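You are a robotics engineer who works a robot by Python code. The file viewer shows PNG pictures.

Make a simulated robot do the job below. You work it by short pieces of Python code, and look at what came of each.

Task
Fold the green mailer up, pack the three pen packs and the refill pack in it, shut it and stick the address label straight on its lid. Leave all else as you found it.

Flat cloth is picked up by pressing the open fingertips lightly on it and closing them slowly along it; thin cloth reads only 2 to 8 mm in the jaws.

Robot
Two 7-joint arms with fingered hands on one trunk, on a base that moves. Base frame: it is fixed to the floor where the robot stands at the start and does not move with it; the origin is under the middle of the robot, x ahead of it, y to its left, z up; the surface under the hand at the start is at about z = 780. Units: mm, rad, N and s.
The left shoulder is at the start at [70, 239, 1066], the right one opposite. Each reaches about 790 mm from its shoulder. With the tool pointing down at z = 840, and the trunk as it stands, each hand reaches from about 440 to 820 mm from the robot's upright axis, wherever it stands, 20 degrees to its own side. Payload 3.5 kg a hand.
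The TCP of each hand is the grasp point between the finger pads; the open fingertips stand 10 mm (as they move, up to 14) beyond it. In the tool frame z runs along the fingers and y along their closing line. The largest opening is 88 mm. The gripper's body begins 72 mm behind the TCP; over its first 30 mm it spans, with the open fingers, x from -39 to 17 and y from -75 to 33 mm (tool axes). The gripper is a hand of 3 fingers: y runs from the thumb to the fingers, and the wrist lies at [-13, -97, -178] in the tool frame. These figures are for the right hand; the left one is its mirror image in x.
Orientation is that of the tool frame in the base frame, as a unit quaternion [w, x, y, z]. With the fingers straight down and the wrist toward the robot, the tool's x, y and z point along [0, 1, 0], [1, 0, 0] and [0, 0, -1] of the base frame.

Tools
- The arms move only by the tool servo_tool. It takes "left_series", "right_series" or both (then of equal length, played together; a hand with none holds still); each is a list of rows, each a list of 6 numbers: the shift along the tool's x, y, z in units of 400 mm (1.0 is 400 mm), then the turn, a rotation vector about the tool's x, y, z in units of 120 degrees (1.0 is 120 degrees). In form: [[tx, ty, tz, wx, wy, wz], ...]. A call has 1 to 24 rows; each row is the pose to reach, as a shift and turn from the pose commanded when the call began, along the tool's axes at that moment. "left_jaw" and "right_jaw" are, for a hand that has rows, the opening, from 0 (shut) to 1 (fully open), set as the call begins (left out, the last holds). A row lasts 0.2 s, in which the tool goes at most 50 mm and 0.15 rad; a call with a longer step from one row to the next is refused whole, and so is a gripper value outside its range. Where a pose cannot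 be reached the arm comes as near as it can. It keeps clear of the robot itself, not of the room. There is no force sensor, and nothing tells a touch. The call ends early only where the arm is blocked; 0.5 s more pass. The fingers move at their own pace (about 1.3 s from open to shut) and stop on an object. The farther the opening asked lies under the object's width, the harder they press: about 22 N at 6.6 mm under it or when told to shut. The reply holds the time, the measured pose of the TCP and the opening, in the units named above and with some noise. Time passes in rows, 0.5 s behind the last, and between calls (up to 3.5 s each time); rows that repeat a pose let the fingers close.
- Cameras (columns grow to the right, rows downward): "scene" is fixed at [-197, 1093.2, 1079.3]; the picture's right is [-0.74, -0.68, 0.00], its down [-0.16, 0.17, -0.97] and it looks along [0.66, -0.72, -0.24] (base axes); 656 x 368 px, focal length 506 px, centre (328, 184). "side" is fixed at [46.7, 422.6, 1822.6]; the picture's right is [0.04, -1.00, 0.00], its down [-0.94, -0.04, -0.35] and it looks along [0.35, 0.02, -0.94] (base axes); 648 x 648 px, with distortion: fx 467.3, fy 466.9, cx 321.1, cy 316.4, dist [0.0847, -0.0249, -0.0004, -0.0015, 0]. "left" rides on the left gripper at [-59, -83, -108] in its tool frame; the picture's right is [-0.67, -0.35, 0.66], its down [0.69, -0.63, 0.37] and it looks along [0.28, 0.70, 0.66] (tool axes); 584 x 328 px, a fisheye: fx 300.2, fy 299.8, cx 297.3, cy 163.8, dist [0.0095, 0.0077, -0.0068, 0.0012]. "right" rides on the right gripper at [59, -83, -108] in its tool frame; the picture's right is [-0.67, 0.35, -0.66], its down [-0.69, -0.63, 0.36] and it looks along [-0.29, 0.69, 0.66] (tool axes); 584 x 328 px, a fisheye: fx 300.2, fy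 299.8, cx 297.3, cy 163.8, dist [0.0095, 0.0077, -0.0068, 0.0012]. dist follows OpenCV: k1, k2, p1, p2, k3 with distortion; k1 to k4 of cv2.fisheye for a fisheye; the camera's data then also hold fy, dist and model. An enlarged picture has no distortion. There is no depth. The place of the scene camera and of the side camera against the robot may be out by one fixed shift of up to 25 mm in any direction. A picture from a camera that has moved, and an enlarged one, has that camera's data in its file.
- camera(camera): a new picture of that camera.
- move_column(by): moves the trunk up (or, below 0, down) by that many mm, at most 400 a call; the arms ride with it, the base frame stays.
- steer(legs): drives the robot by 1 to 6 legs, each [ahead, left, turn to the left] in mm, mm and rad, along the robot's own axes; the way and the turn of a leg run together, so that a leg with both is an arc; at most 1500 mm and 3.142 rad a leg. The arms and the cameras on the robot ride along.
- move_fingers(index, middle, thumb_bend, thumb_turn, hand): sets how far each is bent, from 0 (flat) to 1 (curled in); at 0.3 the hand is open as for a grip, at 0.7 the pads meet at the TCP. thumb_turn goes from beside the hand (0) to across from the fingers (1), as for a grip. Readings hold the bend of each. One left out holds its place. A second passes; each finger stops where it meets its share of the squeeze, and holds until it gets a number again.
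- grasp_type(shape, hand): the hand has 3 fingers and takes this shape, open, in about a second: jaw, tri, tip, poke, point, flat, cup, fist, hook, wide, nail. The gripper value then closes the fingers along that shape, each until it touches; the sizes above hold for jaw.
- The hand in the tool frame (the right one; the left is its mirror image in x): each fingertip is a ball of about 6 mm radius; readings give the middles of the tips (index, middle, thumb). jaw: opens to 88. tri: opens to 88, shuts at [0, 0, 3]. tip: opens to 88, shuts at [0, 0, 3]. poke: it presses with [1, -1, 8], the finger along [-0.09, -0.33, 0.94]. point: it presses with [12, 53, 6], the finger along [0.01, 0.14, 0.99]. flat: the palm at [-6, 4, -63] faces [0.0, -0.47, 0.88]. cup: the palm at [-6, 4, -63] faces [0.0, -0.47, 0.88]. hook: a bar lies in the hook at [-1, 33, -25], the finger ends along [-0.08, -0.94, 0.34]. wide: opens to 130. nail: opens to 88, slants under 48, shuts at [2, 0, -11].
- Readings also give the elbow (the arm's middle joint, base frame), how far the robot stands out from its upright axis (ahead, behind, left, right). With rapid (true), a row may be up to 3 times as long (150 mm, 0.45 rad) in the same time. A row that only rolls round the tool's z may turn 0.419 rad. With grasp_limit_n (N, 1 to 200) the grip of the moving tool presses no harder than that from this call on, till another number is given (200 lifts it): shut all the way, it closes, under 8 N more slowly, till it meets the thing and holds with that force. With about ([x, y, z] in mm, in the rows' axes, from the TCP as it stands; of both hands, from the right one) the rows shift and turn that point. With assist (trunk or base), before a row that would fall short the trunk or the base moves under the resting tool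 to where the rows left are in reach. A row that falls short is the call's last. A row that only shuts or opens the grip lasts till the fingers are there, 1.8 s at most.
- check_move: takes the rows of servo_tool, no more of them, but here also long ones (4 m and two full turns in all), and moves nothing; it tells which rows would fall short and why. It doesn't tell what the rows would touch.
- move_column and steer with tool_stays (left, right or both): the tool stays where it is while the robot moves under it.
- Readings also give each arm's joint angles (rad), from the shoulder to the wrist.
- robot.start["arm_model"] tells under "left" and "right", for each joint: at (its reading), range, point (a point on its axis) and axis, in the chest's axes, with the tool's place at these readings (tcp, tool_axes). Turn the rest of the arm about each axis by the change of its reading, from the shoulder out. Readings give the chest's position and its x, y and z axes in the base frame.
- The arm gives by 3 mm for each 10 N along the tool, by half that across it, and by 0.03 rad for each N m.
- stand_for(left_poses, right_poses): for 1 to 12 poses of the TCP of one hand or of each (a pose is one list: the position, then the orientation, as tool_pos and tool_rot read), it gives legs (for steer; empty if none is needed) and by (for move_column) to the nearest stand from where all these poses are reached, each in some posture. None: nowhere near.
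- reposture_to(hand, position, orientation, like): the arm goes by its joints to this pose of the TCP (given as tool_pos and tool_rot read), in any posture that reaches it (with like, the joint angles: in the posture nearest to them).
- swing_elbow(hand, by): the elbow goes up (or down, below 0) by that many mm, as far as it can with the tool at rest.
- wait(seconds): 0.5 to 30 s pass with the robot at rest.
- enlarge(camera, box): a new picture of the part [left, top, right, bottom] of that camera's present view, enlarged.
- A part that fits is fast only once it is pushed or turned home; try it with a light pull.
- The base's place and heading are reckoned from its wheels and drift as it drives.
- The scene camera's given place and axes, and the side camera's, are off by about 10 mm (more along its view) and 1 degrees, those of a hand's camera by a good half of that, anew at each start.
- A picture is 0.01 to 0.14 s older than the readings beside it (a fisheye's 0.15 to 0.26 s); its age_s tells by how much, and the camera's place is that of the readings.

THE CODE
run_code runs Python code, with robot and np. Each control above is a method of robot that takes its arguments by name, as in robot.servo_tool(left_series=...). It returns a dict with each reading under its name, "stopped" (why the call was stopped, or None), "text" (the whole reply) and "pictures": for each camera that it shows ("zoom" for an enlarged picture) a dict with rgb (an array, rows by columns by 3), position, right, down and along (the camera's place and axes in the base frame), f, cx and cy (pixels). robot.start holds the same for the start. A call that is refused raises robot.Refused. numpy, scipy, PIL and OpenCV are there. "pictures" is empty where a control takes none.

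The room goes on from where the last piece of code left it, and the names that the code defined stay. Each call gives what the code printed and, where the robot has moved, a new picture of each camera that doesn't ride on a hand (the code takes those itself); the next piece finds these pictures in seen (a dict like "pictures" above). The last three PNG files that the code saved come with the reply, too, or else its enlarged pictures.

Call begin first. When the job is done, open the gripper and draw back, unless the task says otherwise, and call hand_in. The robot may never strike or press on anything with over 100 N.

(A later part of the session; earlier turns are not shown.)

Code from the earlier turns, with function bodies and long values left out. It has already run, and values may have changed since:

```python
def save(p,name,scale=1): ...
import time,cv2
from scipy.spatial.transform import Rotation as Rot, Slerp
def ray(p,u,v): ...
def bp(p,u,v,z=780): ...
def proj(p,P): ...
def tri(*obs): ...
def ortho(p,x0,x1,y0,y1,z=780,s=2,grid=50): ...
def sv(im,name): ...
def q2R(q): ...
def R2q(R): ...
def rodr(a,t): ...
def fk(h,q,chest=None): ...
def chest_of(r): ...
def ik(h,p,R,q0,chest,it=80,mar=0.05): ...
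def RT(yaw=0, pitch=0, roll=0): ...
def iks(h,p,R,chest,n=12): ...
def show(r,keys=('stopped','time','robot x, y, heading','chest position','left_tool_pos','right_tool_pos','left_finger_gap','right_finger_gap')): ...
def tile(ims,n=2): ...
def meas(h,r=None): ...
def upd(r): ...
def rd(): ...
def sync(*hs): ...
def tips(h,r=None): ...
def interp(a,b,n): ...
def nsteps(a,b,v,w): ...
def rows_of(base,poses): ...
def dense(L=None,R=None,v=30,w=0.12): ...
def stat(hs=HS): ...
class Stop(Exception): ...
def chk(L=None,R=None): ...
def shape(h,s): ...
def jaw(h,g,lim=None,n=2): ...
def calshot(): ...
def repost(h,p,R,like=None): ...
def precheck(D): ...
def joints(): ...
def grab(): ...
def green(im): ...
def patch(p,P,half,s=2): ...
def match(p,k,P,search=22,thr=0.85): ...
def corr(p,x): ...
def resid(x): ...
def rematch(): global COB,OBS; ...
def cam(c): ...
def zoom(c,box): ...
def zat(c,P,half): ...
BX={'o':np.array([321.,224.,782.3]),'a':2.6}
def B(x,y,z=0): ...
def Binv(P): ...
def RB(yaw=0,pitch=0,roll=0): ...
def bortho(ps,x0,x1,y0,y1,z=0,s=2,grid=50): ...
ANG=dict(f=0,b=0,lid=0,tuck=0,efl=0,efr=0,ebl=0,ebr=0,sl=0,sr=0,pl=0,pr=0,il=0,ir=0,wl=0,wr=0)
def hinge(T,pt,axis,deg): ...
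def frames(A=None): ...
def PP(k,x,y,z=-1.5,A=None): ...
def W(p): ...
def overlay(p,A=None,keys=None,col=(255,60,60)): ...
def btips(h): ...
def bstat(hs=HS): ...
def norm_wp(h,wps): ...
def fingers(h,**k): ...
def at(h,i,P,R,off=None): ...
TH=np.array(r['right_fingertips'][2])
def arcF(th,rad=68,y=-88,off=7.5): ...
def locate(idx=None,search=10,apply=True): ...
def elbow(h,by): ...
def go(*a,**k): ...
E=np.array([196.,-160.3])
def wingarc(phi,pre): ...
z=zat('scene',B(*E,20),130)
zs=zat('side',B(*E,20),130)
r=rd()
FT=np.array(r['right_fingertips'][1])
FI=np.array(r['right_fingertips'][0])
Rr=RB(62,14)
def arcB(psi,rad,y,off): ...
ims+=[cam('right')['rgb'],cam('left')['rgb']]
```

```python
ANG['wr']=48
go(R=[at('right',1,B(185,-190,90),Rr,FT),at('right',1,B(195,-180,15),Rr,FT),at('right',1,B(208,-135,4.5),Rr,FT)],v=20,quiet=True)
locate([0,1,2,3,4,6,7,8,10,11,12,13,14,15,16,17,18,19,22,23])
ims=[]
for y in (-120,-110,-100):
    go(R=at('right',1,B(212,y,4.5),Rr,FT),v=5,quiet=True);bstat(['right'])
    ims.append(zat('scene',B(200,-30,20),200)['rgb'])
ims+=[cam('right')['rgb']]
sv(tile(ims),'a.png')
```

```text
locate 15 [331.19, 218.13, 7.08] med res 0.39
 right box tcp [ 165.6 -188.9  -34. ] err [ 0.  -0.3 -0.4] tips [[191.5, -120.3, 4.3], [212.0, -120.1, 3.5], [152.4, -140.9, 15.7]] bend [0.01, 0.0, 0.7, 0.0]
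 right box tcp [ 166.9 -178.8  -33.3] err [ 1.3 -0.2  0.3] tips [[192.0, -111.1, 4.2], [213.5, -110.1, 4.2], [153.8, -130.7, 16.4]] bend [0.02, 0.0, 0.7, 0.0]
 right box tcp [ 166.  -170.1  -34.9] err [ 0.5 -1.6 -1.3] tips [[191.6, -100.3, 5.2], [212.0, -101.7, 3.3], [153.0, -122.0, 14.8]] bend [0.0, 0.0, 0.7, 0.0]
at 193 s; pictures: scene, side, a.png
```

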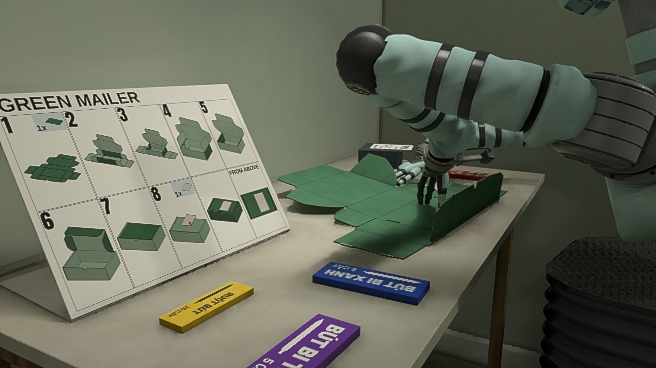

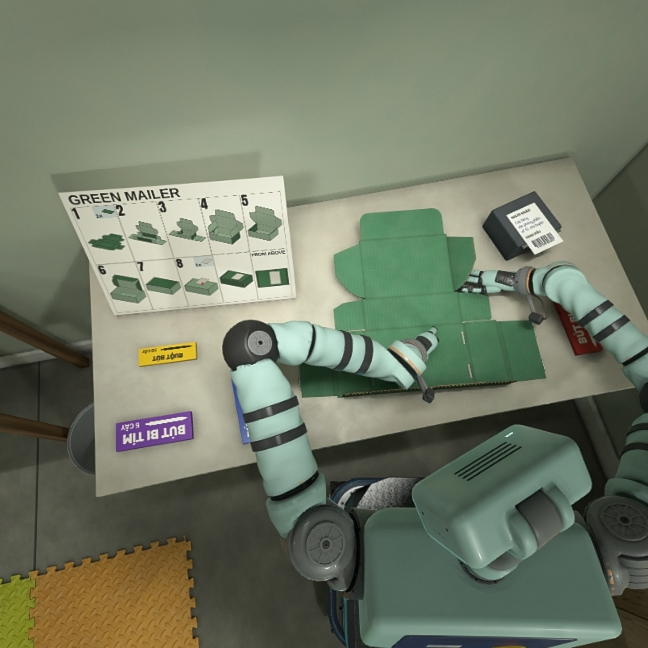

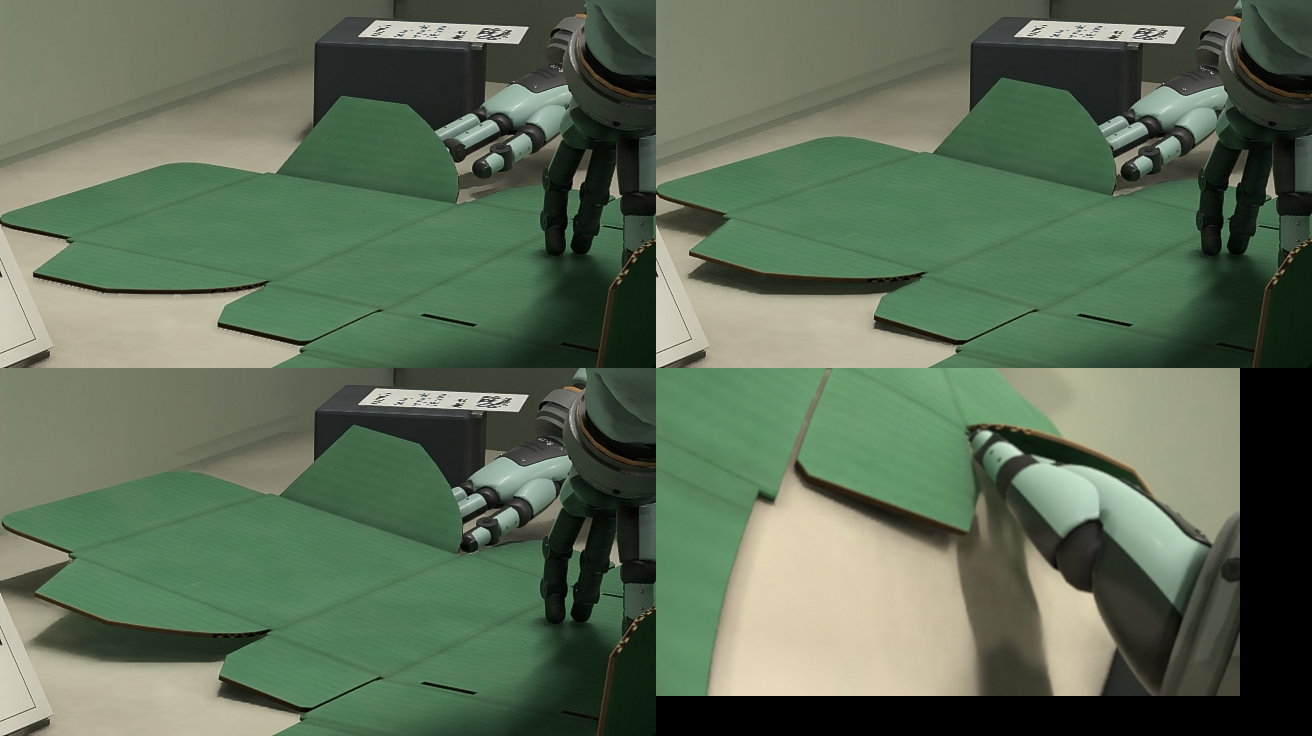

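```python
r=fingers('right',thumb_bend=1.0);r=rd();print(r['right_fingertips'],r['right_bend']);bstat(['right'])
def RY(rho):
    a=np.radians(BX['a']);return rodr(np.array([np.sin(a),-np.cos(a),0]),np.radians(rho))
ims=[cam('right')['rgb']]
go(R=at('right',0,B(200,-88,7),Rr,FI),v=5,quiet=True);bstat(['right'])
ims.append(zat('scene',B(200,-30,20),200)['rgb'])
go(R=[at('right',0,arcB(p,126,-86,0),RY(p*.5)@RB(62+p*.2,14),FI) for p in (8,14,20,28,36,44)],v=12,quiet=True);bstat()
ims.append(zat('scene',B(160,-50,80),260)['rgb']);ims+=[cam('right')['rgb']]
sv(tile(ims),'a.png')
```

```text
[[10.5, 76.9, -19.7], [-8.4, 88.8, -17.3], [34.2, 36.4, -44.4]] [0.05, 0.0, 0.97, 0.0]
 right box tcp [ 165.7 -168.5  -33.7] err [ 0.2 -0.  -0.1] tips [[189.0, -101.9, 4.0], [211.4, -100.0, 4.6], [146.9, -130.8, 18.1]] bend [0.05, 0.0, 0.97, 0.0]
 right box tcp [ 173.4 -158.6  -33.5] err [ 0.3 -1.9 -0.7] tips [[198.6, -92.8, 1.9], [219.2, -90.2, 4.9], [154.7, -119.0, 17.1]] bend [0.05, 0.0, 1.0, 0.01]
 left box tcp [ 5.8 -1.9  9.1] err [ 1.  -2.   6.1] tips [[37.8, -40.7, 6.8], [49.3, -31.0, 7.6], [-28.1, 29.6, 7.3]] bend [0.31, 0.29, 0.38, 0.97]
 right box tcp [ 166.7 -159.5   43.3] err [ 1.7 -1.4  0.2] tips [[166.9, -90.1, 80.8], [184.2, -84.3, 91.2], [120.1, -123.1, 77.9]] bend [0.06, 0.0, 0.97, 0.15]
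at 201 s; pictures: scene, side, a.png
```

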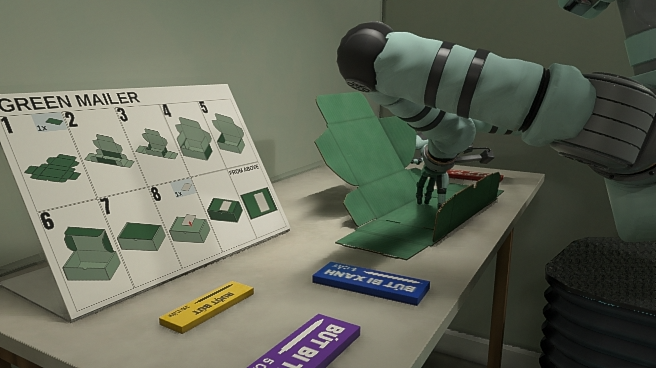

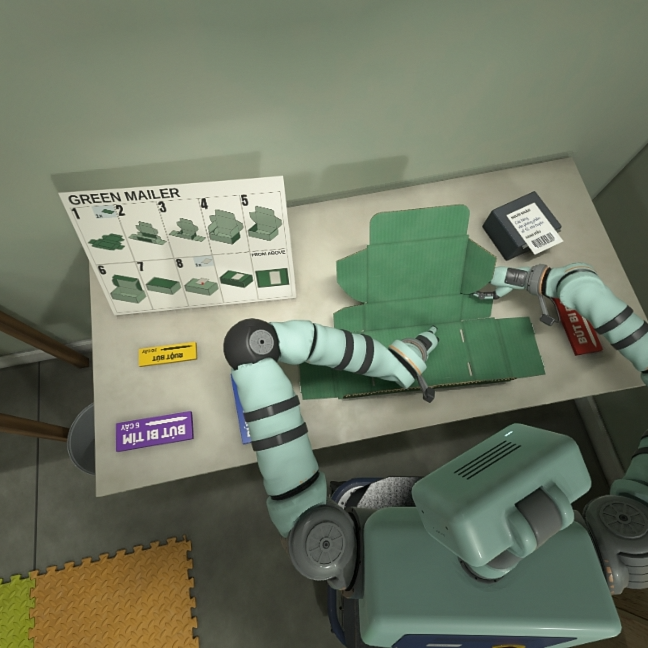

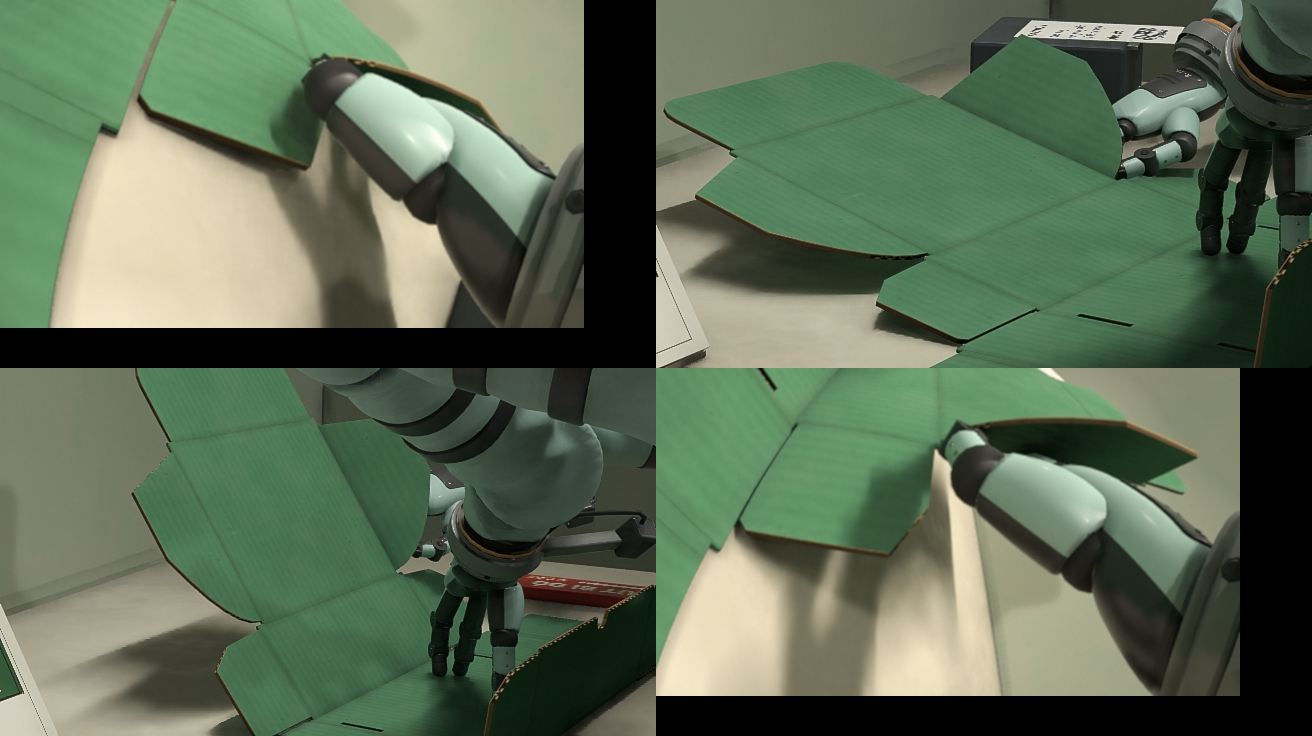

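```python
z=zat('side',B(100,-100,50),220);zz=zat('scene',B(100,0,90),300)
A={'b':45,'lid':15}
sv(overlay(z,A,['floor','b','lid','wr','ebr','sr','ir']),'a.png');sv(cv2.resize(overlay(zz,A,['floor','b','lid','wl','ebl','tuck']),None,fx=1.6,fy=1.6),'b.png');save(cam('left'),'c.png',1.5)
```

```text
at 204 s; pictures: a.png, b.png, c.png
```

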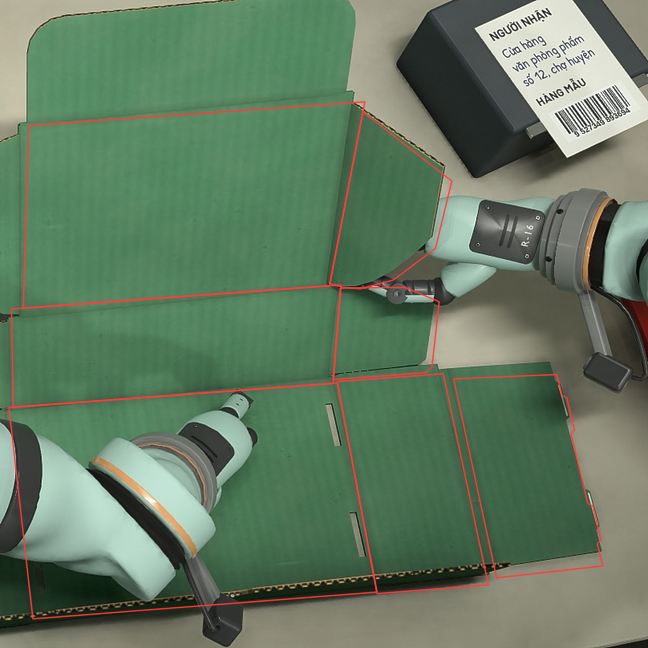

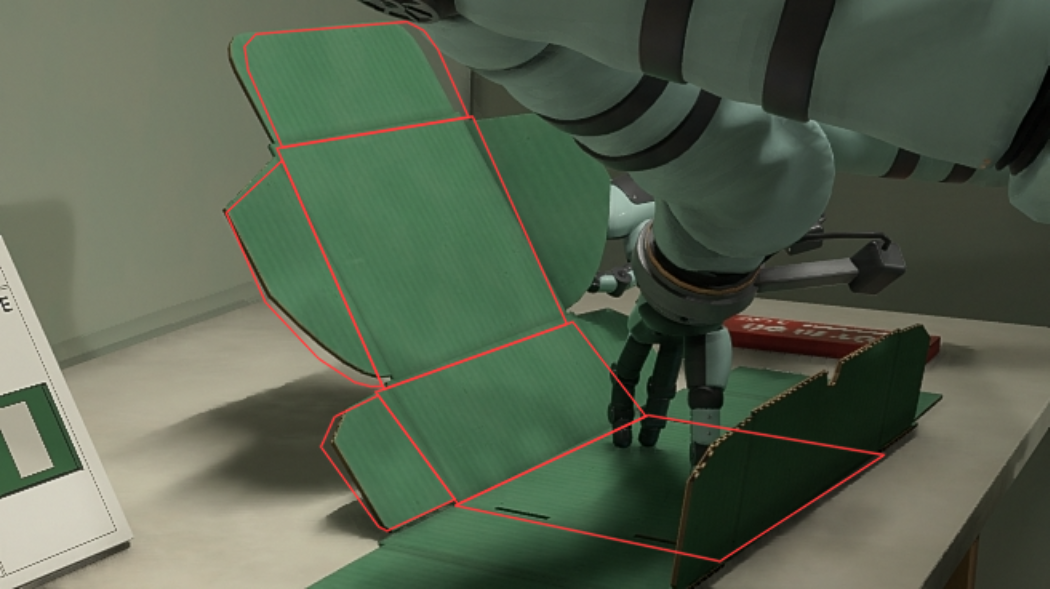

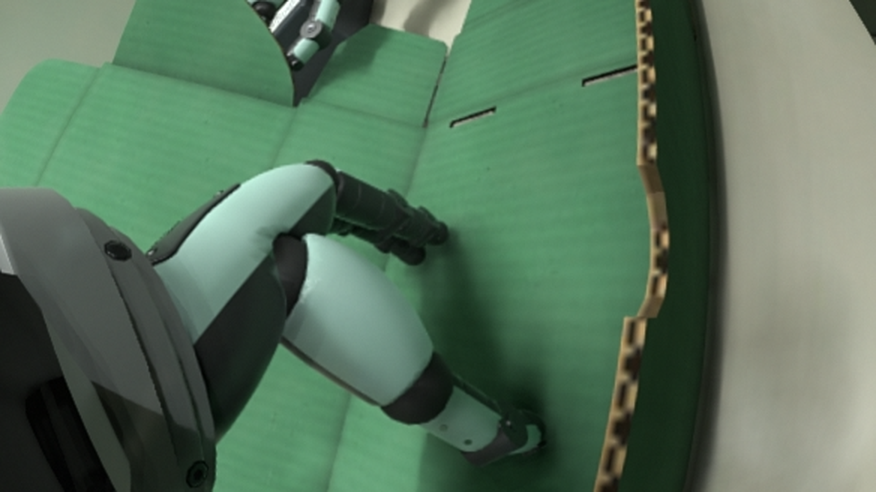

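```python
r=fingers('right',thumb_turn=1.0);r=rd();r=rd();print(r['right_fingertips'],r['right_bend']);bstat(['right'])
ims=[cam('right')['rgb']]
def RS(p): return RY(min(p*.5,45))@RB(min(62+p*.2,80),14)
go(R=[at('right',0,arcB(p,124,-84,0),RS(p),FI) for p in (52,60,68,76)],v=12,quiet=True);bstat()
A={'b':78,'lid':15}
ims.append(overlay(zat('scene',B(60,0,130),330),A,['floor','b','lid','wl','ebl','tuck']));ims+=[cam('right')['rgb'],cam('left')['rgb']]
sv(tile(ims),'a.png');joints()
```

```text
[[8.7, 77.3, -17.8], [-8.4, 88.8, -17.3], [38.3, 33.2, -40.3]] [0.06, 0.0, 0.99, 0.2]
 right box tcp [ 165.2 -158.1   43. ] err [ 0.2 -0.  -0.1] tips [[165.1, -88.2, 81.6], [182.6, -83.1, 91.2], [120.5, -124.3, 75.4]] bend [0.06, 0.0, 0.99, 0.2]
 left box tcp [ 6.9 -4.1  8.3] err [ 2.  -4.3  5.3] tips [[38.8, -43.0, 6.2], [48.5, -32.3, 6.8], [-29.3, 30.8, 5.5]] bend [0.31, 0.3, 0.38, 0.99]
 right box tcp [ 123.7 -157.8   81.7] err [ 1.1 -0.4 -0.9] tips [[107.2, -86.9, 114.5], [120.9, -79.7, 128.1], [76.6, -127.8, 106.3]] bend [0.05, 0.0, 1.0, 0.06]
  left [2.077, 0.899, -1.785, 2.183, 1.115, -0.984, 1.667] elbow [244.1, 544.0, 1093.9]
  right [1.105, 1.246, -0.686, 1.894, 1.958, -0.632, -0.967] elbow [178.2, -273.3, 949.9]
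at 211 s; pictures: scene, side, a.png
```

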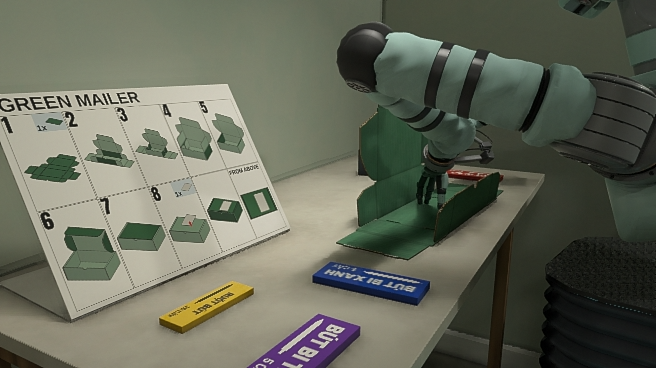

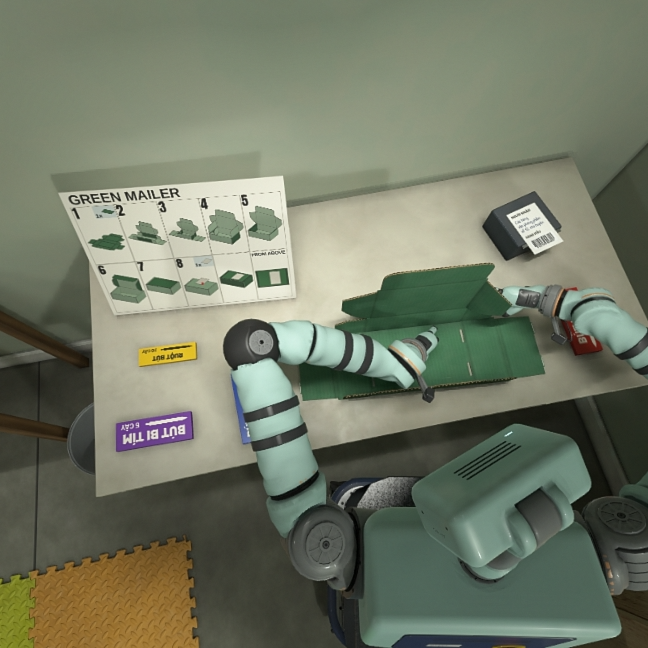

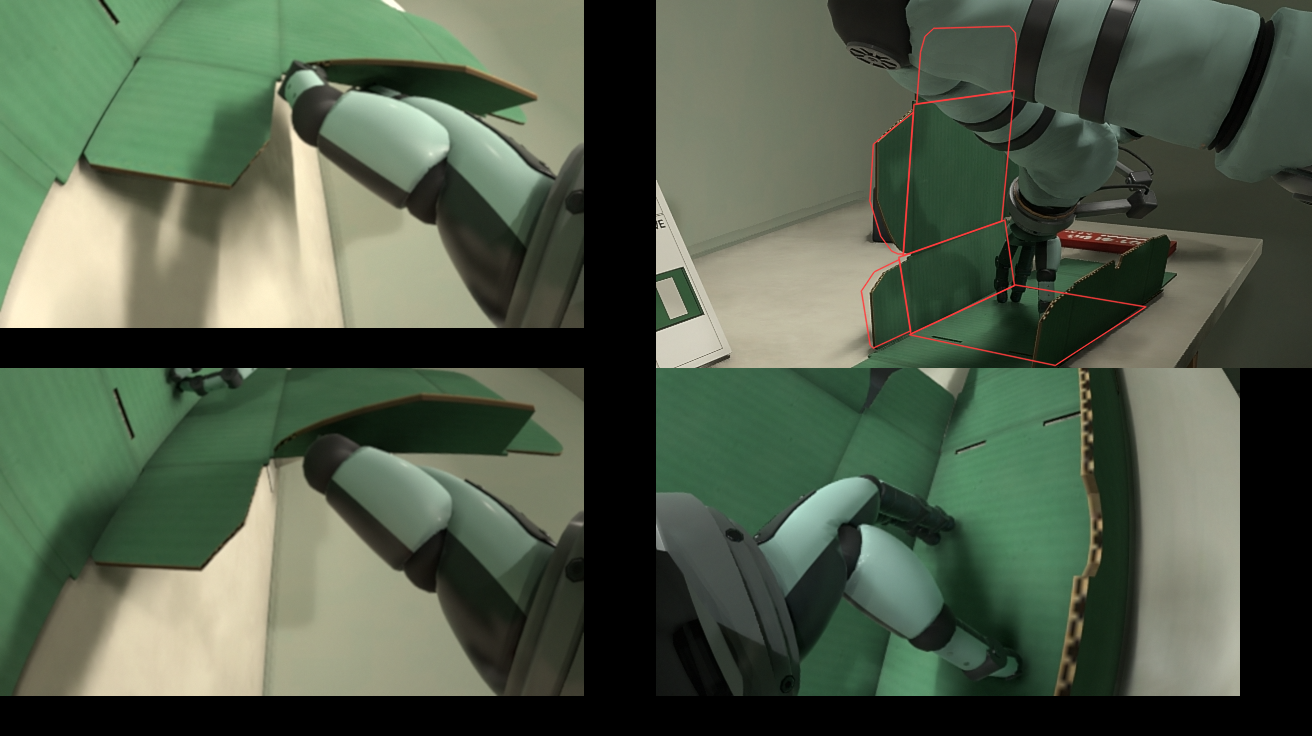

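```python
go(R=[at('right',0,arcB(84,124,-86,0),RS(84),FI)],v=12,quiet=True)
go(R=[at('right',0,arcB(p,124,-88,0),RS(p),FI) for p in (76,66,56,46,38)],v=12,quiet=True)
go(R=[at('right',0,arcB(36,124,-190,0),RS(40),FI)],v=20,quiet=True);bstat()
r=fingers('right',thumb_turn=1.0,thumb_bend=1.0);r=rd();r=rd();r=rd();print(r['right_fingertips'],r['right_bend'])
go(L=[B(5,0,60),(B(0,60,110),RB(-45)),(B(0,240,110),RB(-30)),B(0,240,40)],quiet=True);joints()
locate([0,1,2,3,14,15,16,17,18,19])
A={'b':50,'lid':0}
sv(cv2.resize(overlay(zat('scene',B(60,0,100),330),A,['floor','b','lid','wl','ebl','tuck','f','efl']),None,fx=1.6,fy=1.6),'b.png');sv(overlay(zat('side',B(60,0,50),330),A),'a.png')
```

```text
left box tcp [ 6.3 -2.2  9. ] err [ 1.4 -2.4  6. ] tips [[38.1, -41.2, 6.8], [47.8, -30.6, 7.4], [-26.6, 30.1, 7.3]] bend [0.31, 0.3, 0.38, 0.97]
 right box tcp [ 172.8 -261.3   28.2] err [0.6 0.5 0.1] tips [[174.5, -189.9, 69.1], [193.3, -187.1, 76.4], [139.2, -228.7, 67.4]] bend [0.03, 0.0, 1.0, 0.05]
[[9.6, 79.5, -19.3], [-8.4, 88.8, -17.3], [31.3, 34.0, -40.4]] [0.03, 0.0, 0.97, 0.08]
  left [2.044, 1.794, -1.88, 2.471, 1.297, -0.857, 1.133] elbow [42.2, 714.8, 1098.2]
  right [1.119, 1.145, -0.646, 1.374, 2.377, -1.042, -1.077] elbow [192.1, -254.3, 931.6]
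locate 3 [331.37, 218.52, 9.08] med res 0.33
at 225 s; pictures: scene, side, b.png, a.png
```

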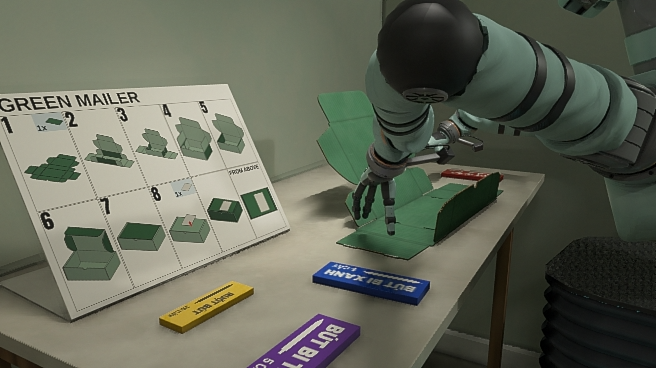

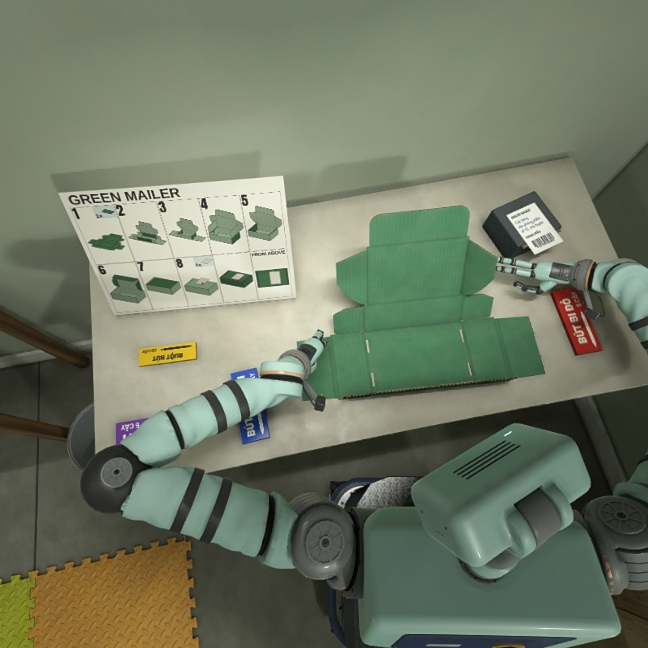

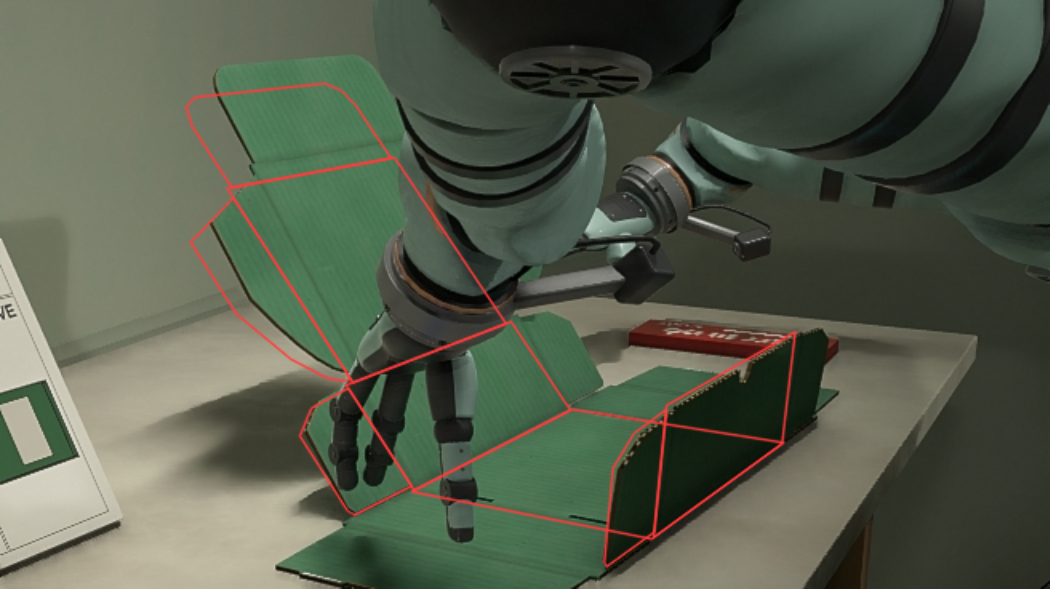

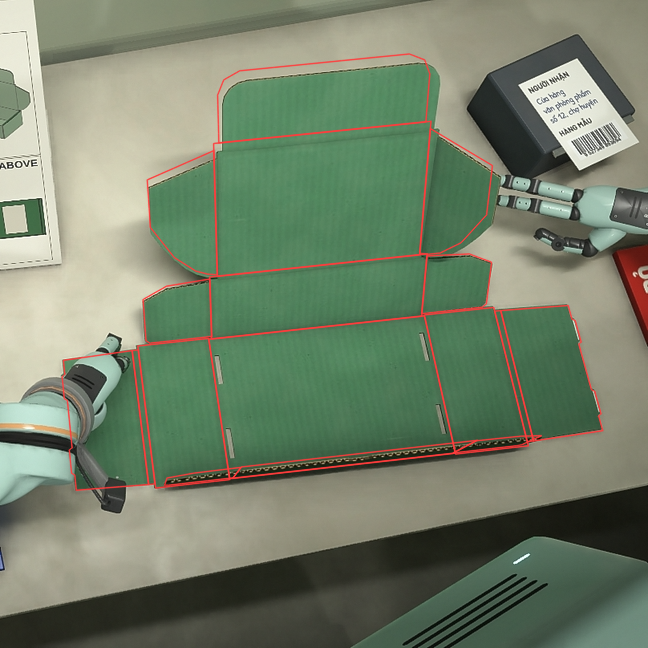

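```python
ANG.update(b=50,lid=7,f=86,wr=45)
go(R=[at('right',0,arcB(40,124,-250,0),RS(40),FI)],v=25,quiet=True)
shape('right','poke');rd();r=fingers('right',index=0.0,middle=0.0);r=rd();r=rd();r=rd();r=rd();print(r['right_fingertips'],r['right_bend'])
FI=np.array(r['right_fingertips'][0])
go(L=(B(0,236,40),RB(-28)),quiet=True);go(L=B(0,236,1),v=12,quiet=True)
def RS(p): return RY(min(p*.5,40))@RB(min(66+p*.2,80),14)
go(R=[at('right',0,arcB(40,100,-200,0),RS(40),FI),at('right',0,arcB(39,100,-86,0),RS(40),FI)],v=15,quiet=True);bstat();joints()
sv(tile([cam('right')['rgb'],cam('left')['rgb']]),'b.png');save(zat('side',B(100,-100,50),200),'a.png')
```

```text
[[7.7, 53.7, 0.5], [-9.2, 70.8, -6.1], [4.7, -2.4, -34.9]] [0.25, 0.16, 1.0, 1.0]
 left box tcp [ -1.2 235.9   9.7] err [-1.2 -0.1  8.7] tips [[40.1, 209.2, 8.3], [46.8, 221.3, 7.9], [-43.5, 258.4, 8.1]] bend [0.31, 0.3, 0.38, 0.97]
 right box tcp [ 149.8 -138.9   47.3] err [ 0.1 -0.6  0. ] tips [[144.0, -61.8, 97.3], [166.7, -61.8, 93.1], [131.4, -147.9, 76.1]] bend [0.0, 0.0, 1.0, 1.0]
  left [2.012, 1.73, -1.99, 2.51, 0.979, -0.871, 1.452] elbow [60.6, 710.8, 1093.7]
  right [1.283, 1.051, -0.817, 1.583, 2.121, -0.897, -0.803] elbow [226.0, -217.7, 941.1]
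at 238 s; pictures: scene, side, b.png, a.png
```

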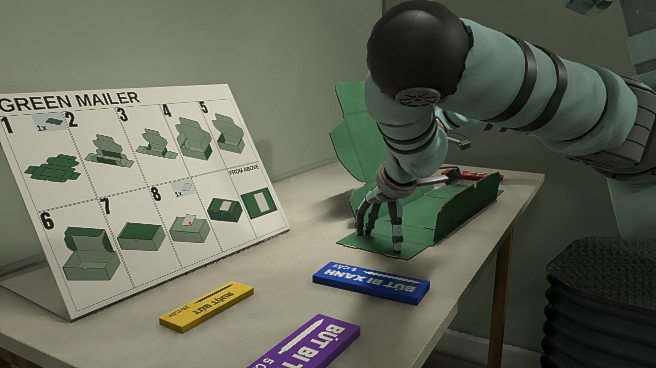

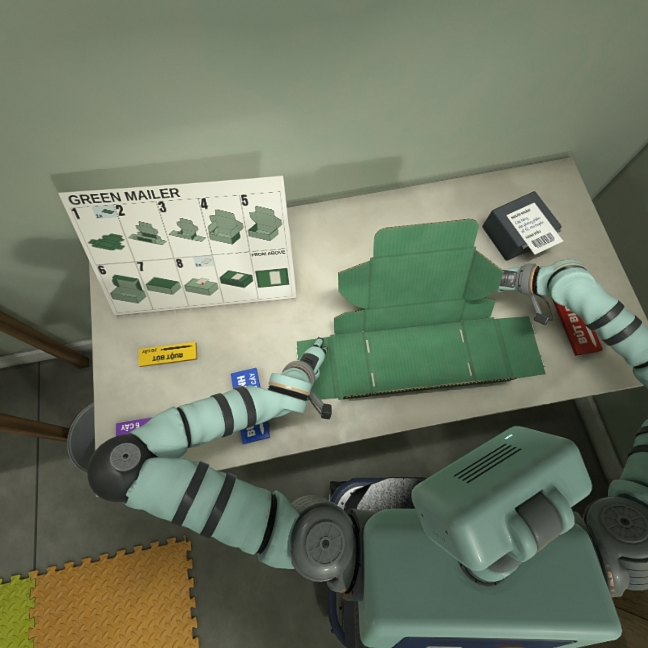

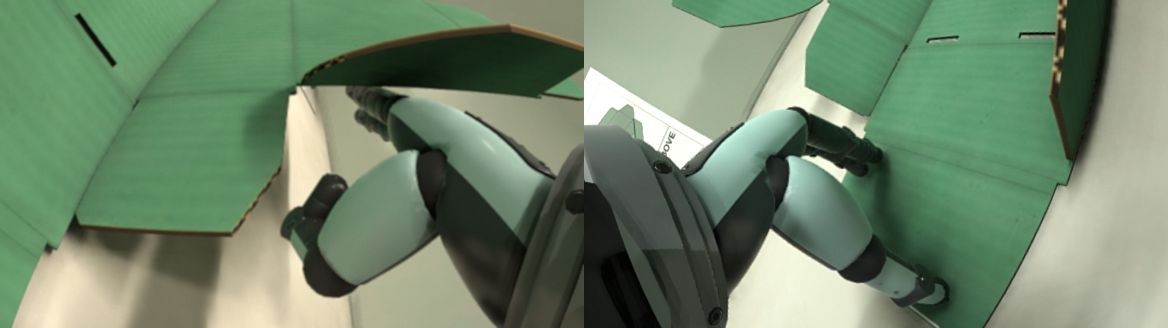

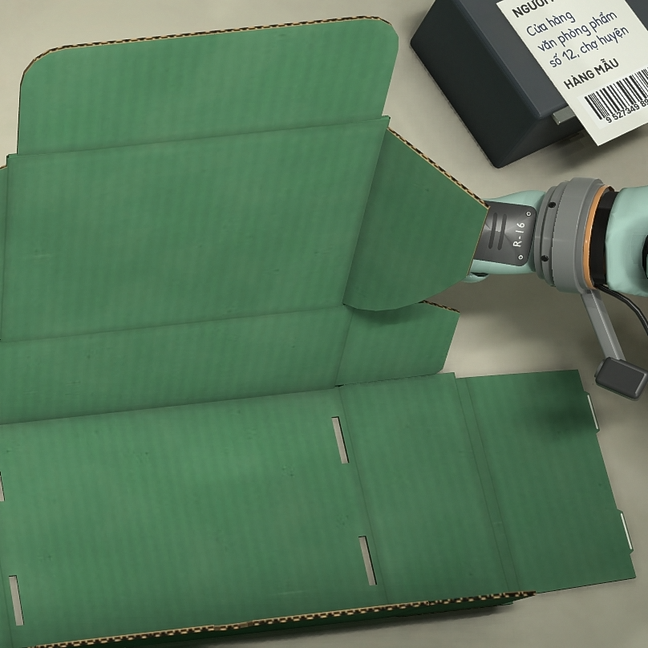

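```python
FI=np.array(rd()['right_fingertips'][0]);print(FI)
go(R=[at('right',0,arcB(p,r_,-84,0),RS(p),FI) for p,r_ in ((56,112),(64,108),(72,106),(80,104),(88,104),(96,104))],v=12,quiet=True);bstat()
A={'b':100,'lid':12}
ims=[overlay(zat('side',B(0,0,50),330),A)]
go(R=[at('right',0,arcB(p,104,-84,0),RS(p),FI) for p in (103,110)],v=12,quiet=True);bstat()
A={'b':114,'lid':12}
ims.append(overlay(zat('side',B(0,0,50),330),A))
sv(tile(ims),'a.png');sv(tile([overlay(cam('right'),A),overlay(cam('left'),A)]),'b.png');joints()
```

```text
[ 18.   78.5 -18.4]
 left box tcp [ -0.9 235.4   9.8] err [-0.9 -0.6  8.8] tips [[40.2, 208.4, 8.5], [47.1, 219.8, 8.5], [-42.3, 256.9, 8.2]] bend [0.31, 0.3, 0.38, 0.97]
 right box tcp [  91.1 -158.1   75.9] err [-0.  -0.3 -1.2] tips [[65.0, -81.5, 116.6], [85.1, -78.3, 119.7], [64.9, -167.9, 97.4]] bend [0.0, 0.0, 1.0, 1.0]
 left box tcp [ -0.2 234.5   9. ] err [-0.2 -1.5  8. ] tips [[40.9, 207.5, 7.5], [47.8, 218.8, 7.4], [-41.5, 256.2, 7.7]] bend [0.31, 0.3, 0.38, 0.98]
 right box tcp [  66.8 -157.6   71. ] err [ 0.3  0.1 -0.4] tips [[31.9, -79.6, 105.5], [60.7, -77.8, 114.8], [40.5, -167.4, 92.4]] bend [0.0, 0.0, 1.0, 1.0]
  left [2.014, 1.728, -1.99, 2.506, 0.984, -0.866, 1.44] elbow [61.9, 709.5, 1095.5]
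  right [0.949, 1.314, -0.6, 2.054, 1.951, -0.609, -1.026] elbow [147.3, -291.8, 947.4]
at 246 s; pictures: scene, side, a.png, b.png
```

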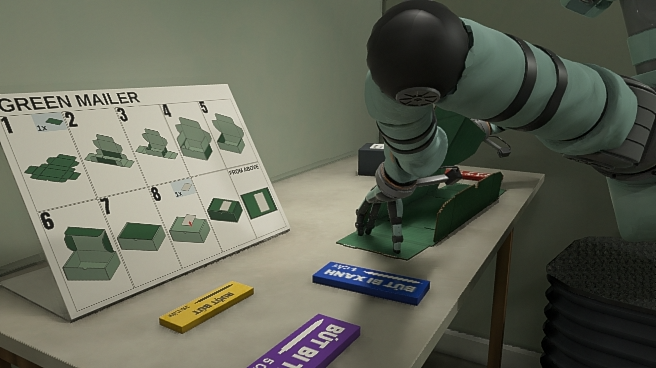

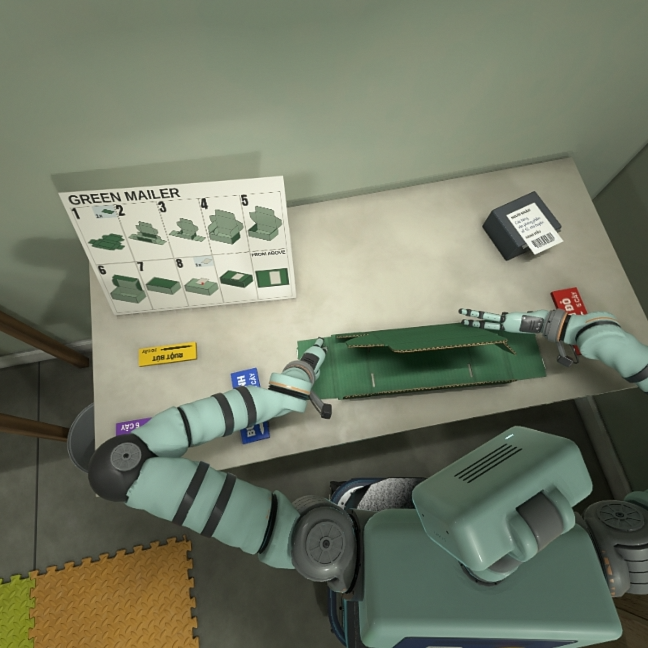

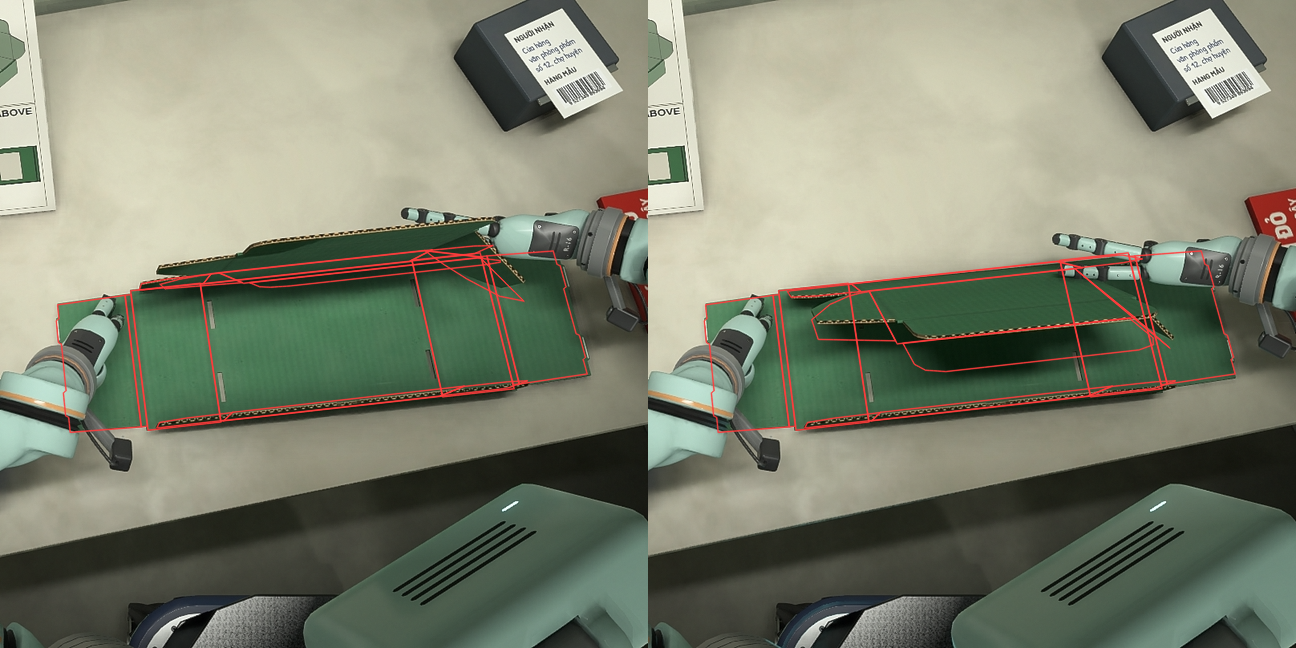

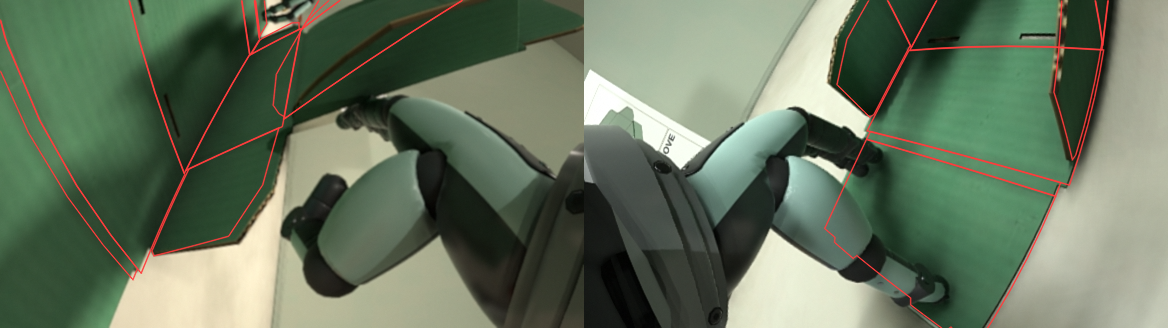

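```python
go(R=[at('right',0,arcB(p,104,-84,0),RS(p),FI) for p in (117,123,129,133)],v=10,quiet=True);bstat()
A={'b':131,'lid':10}
ims=[overlay(zat('side',B(0,0,50),330),A)];i2=[overlay(cam('right'),A),overlay(cam('left'),A)]
go(R=[at('right',0,arcB(p,104,-84,0),RS(p),FI) for p in (125,115,105,95,85,75,68)],v=12,quiet=True);bstat()
A={'b':90,'lid':7}
ims.append(overlay(zat('side',B(0,0,50),330),A))
sv(tile(ims),'a.png');sv(tile(i2+[overlay(cam('right'),A),overlay(cam('left'),A)]),'b.png');joints()
```

```text
left box tcp [ -0.2 234.4   8.9] err [-0.2 -1.6  7.9] tips [[40.9, 207.4, 7.4], [49.8, 218.0, 7.2], [-42.6, 256.0, 7.6]] bend [0.31, 0.3, 0.38, 0.97]
 right box tcp [  30.5 -158.4   49.9] err [-0.6 -0.7  0.2] tips [[7.4, -85.5, 75.7], [24.4, -78.5, 93.5], [4.2, -168.2, 71.3]] bend [0.03, 0.0, 1.0, 1.0]
 left box tcp [  0.3 234.3   9. ] err [ 0.3 -1.7  8. ] tips [[41.4, 207.3, 7.6], [48.6, 220.1, 7.6], [-41.0, 254.7, 7.0]] bend [0.31, 0.3, 0.38, 0.97]
 right box tcp [ 138.  -158.9   66.9] err [ 0.2 -1.1 -0.1] tips [[117.7, -84.4, 101.1], [135.7, -77.9, 112.9], [114.0, -168.6, 90.9]] bend [0.0, 0.0, 1.0, 1.0]
  left [2.016, 1.731, -1.988, 2.508, 0.99, -0.867, 1.438] elbow [58.7, 713.3, 1095.5]
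  right [1.155, 1.122, -0.677, 1.712, 2.101, -0.843, -1.049] elbow [200.0, -248.4, 931.0]
at 255 s; pictures: scene, side, a.png, b.png
```

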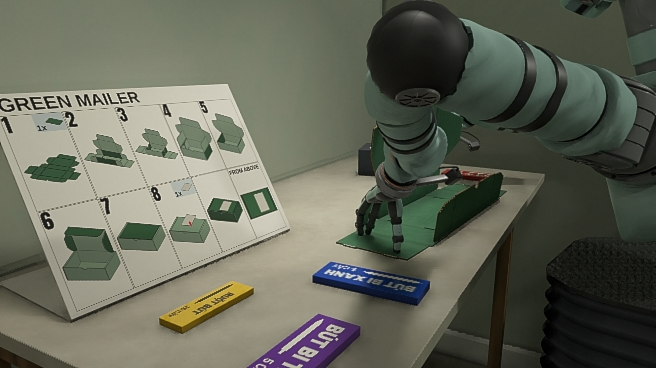

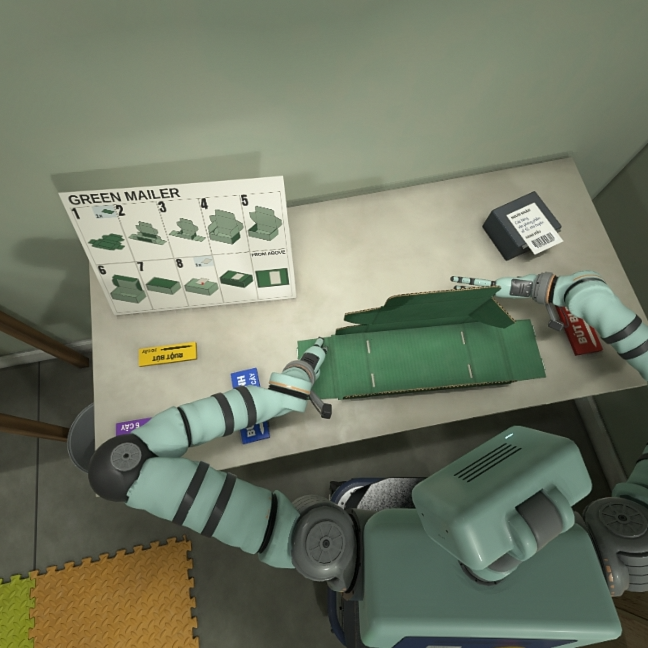

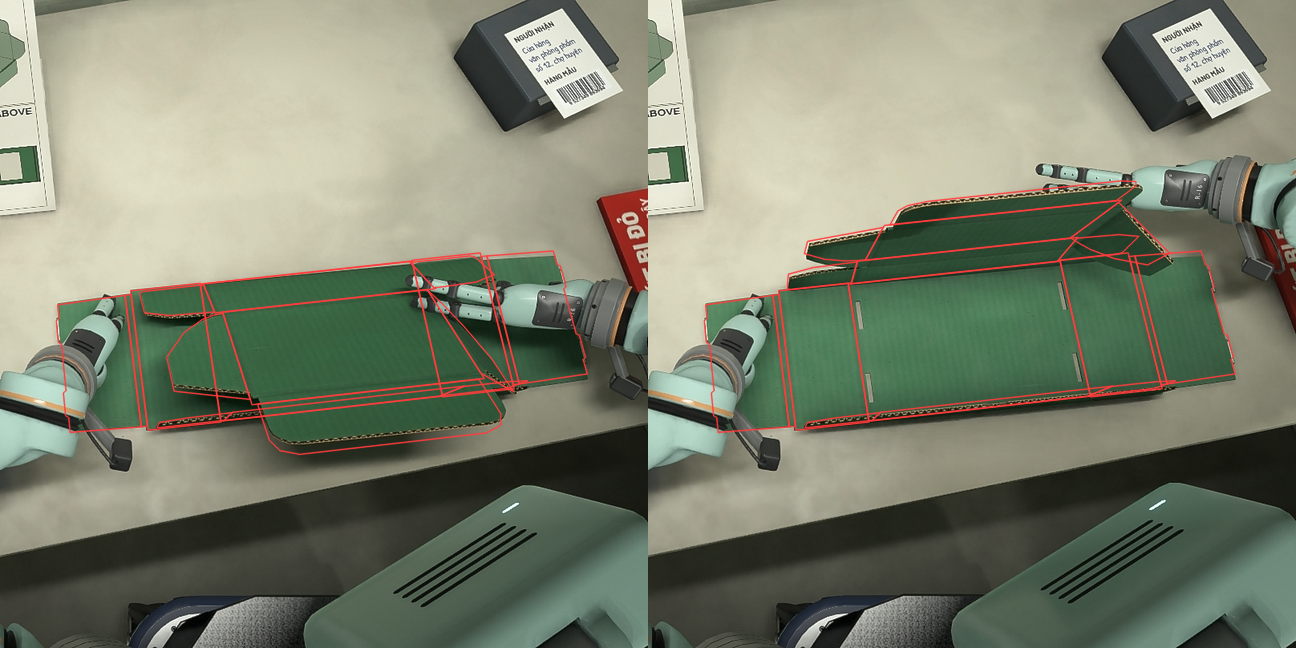

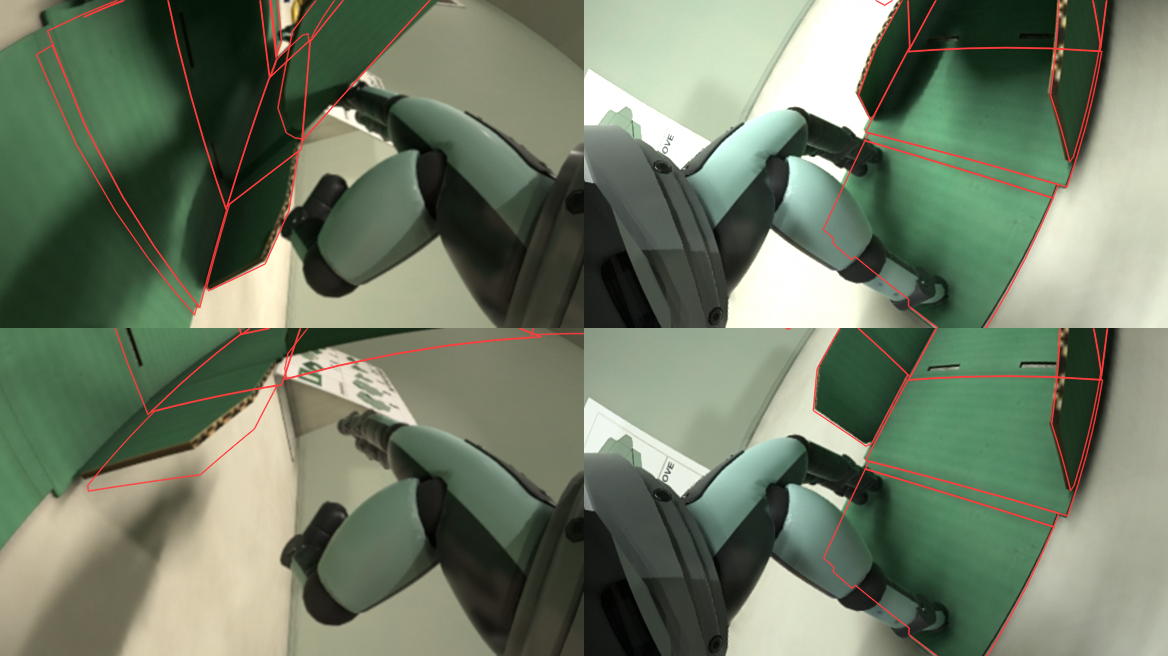

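```python
ANG.update(b=92,lid=5)
locate([0,1,2,3,14,15,16,17,18,19])
FT=np.array([-8.5,89,-17.2]);FI=np.array([9.,80.5,-20.5])
def mir(h,t): return np.array(t)*([-1,1,1] if h=='left' else [1,1,1])
def BR(): return Rot.from_euler('z',BX['a'],degrees=True).as_matrix()
def push_pose(h,k,x,y,A,R,offs,ref=0,gap=7.0,side=-1):
    # tool pose with the nearest of the tips 'offs' touching panel k at flat coords (x,y); side -1 = outer face
    Rk,t=frames(A)[k];n=BR()@Rk@np.array([0,0,side*1.]);P=W(Rk@np.array([x,y,-1.5])+t)
    p=P-R@offs[ref];d=min((p+R@o-P)@n for o in offs)
    return (p+n*(gap+1.5-d),R)
def earpath(h,k,angs,R,rad=52,hgt=45,offs=None):
    s=1 if k[2]=='l' else -1;f=1 if k[1]=='b' else -1
    offs=offs or [mir(h,FI),mir(h,FT)]
    return [push_pose(h,k,f*(74.3+hgt),s*(112.7+rad),{k:a},R,offs,ref=0 if f==1 else 1) for a in angs]
Rr=RB(80,14)
go(R=[at('right',0,B(120,-200,90),Rr,FI),at('right',0,B(100,-175,50),Rr,FI)],v=20,quiet=True)
go(R=earpath('right','ebr',range(-10,116,12),Rr)+earpath('right','ebr',[115],Rr),v=12,quiet=True);bstat()
i2=[overlay(cam('right'),{'ebr':115},['ebr','b','floor'])]
go(R=earpath('right','ebr',[100,85,70,55],Rr),v=12,quiet=True)
i2.append(overlay(cam('right'),{'ebr':90},['ebr','b','floor']))
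sv(tile(i2),'b.png');sv(overlay(zat('side',B(30,-110,40),150),{'ebr':90},['ebr','b','floor','efr','sr']),'a.png')
```

```text
locate 6 [328.54, 217.95, 8.18] med res 0.17
 left box tcp [ -0.3 233.8   8.9] err [ 0.5 -2.4  7.9] tips [[41.1, 207.2, 7.5], [48.2, 220.1, 7.5], [-42.0, 254.8, 8.4]] bend [0.31, 0.3, 0.38, 0.97]
 right box tcp [  12.4 -183.6    1.3] err [-0.2  0.5 -0.8] tips [[8.2, -109.5, 40.5], [35.8, -102.8, 41.3], [5.9, -193.5, 34.5]] bend [0.0, 0.0, 1.0, 1.0]
at 266 s; pictures: scene, side, b.png, a.png
```

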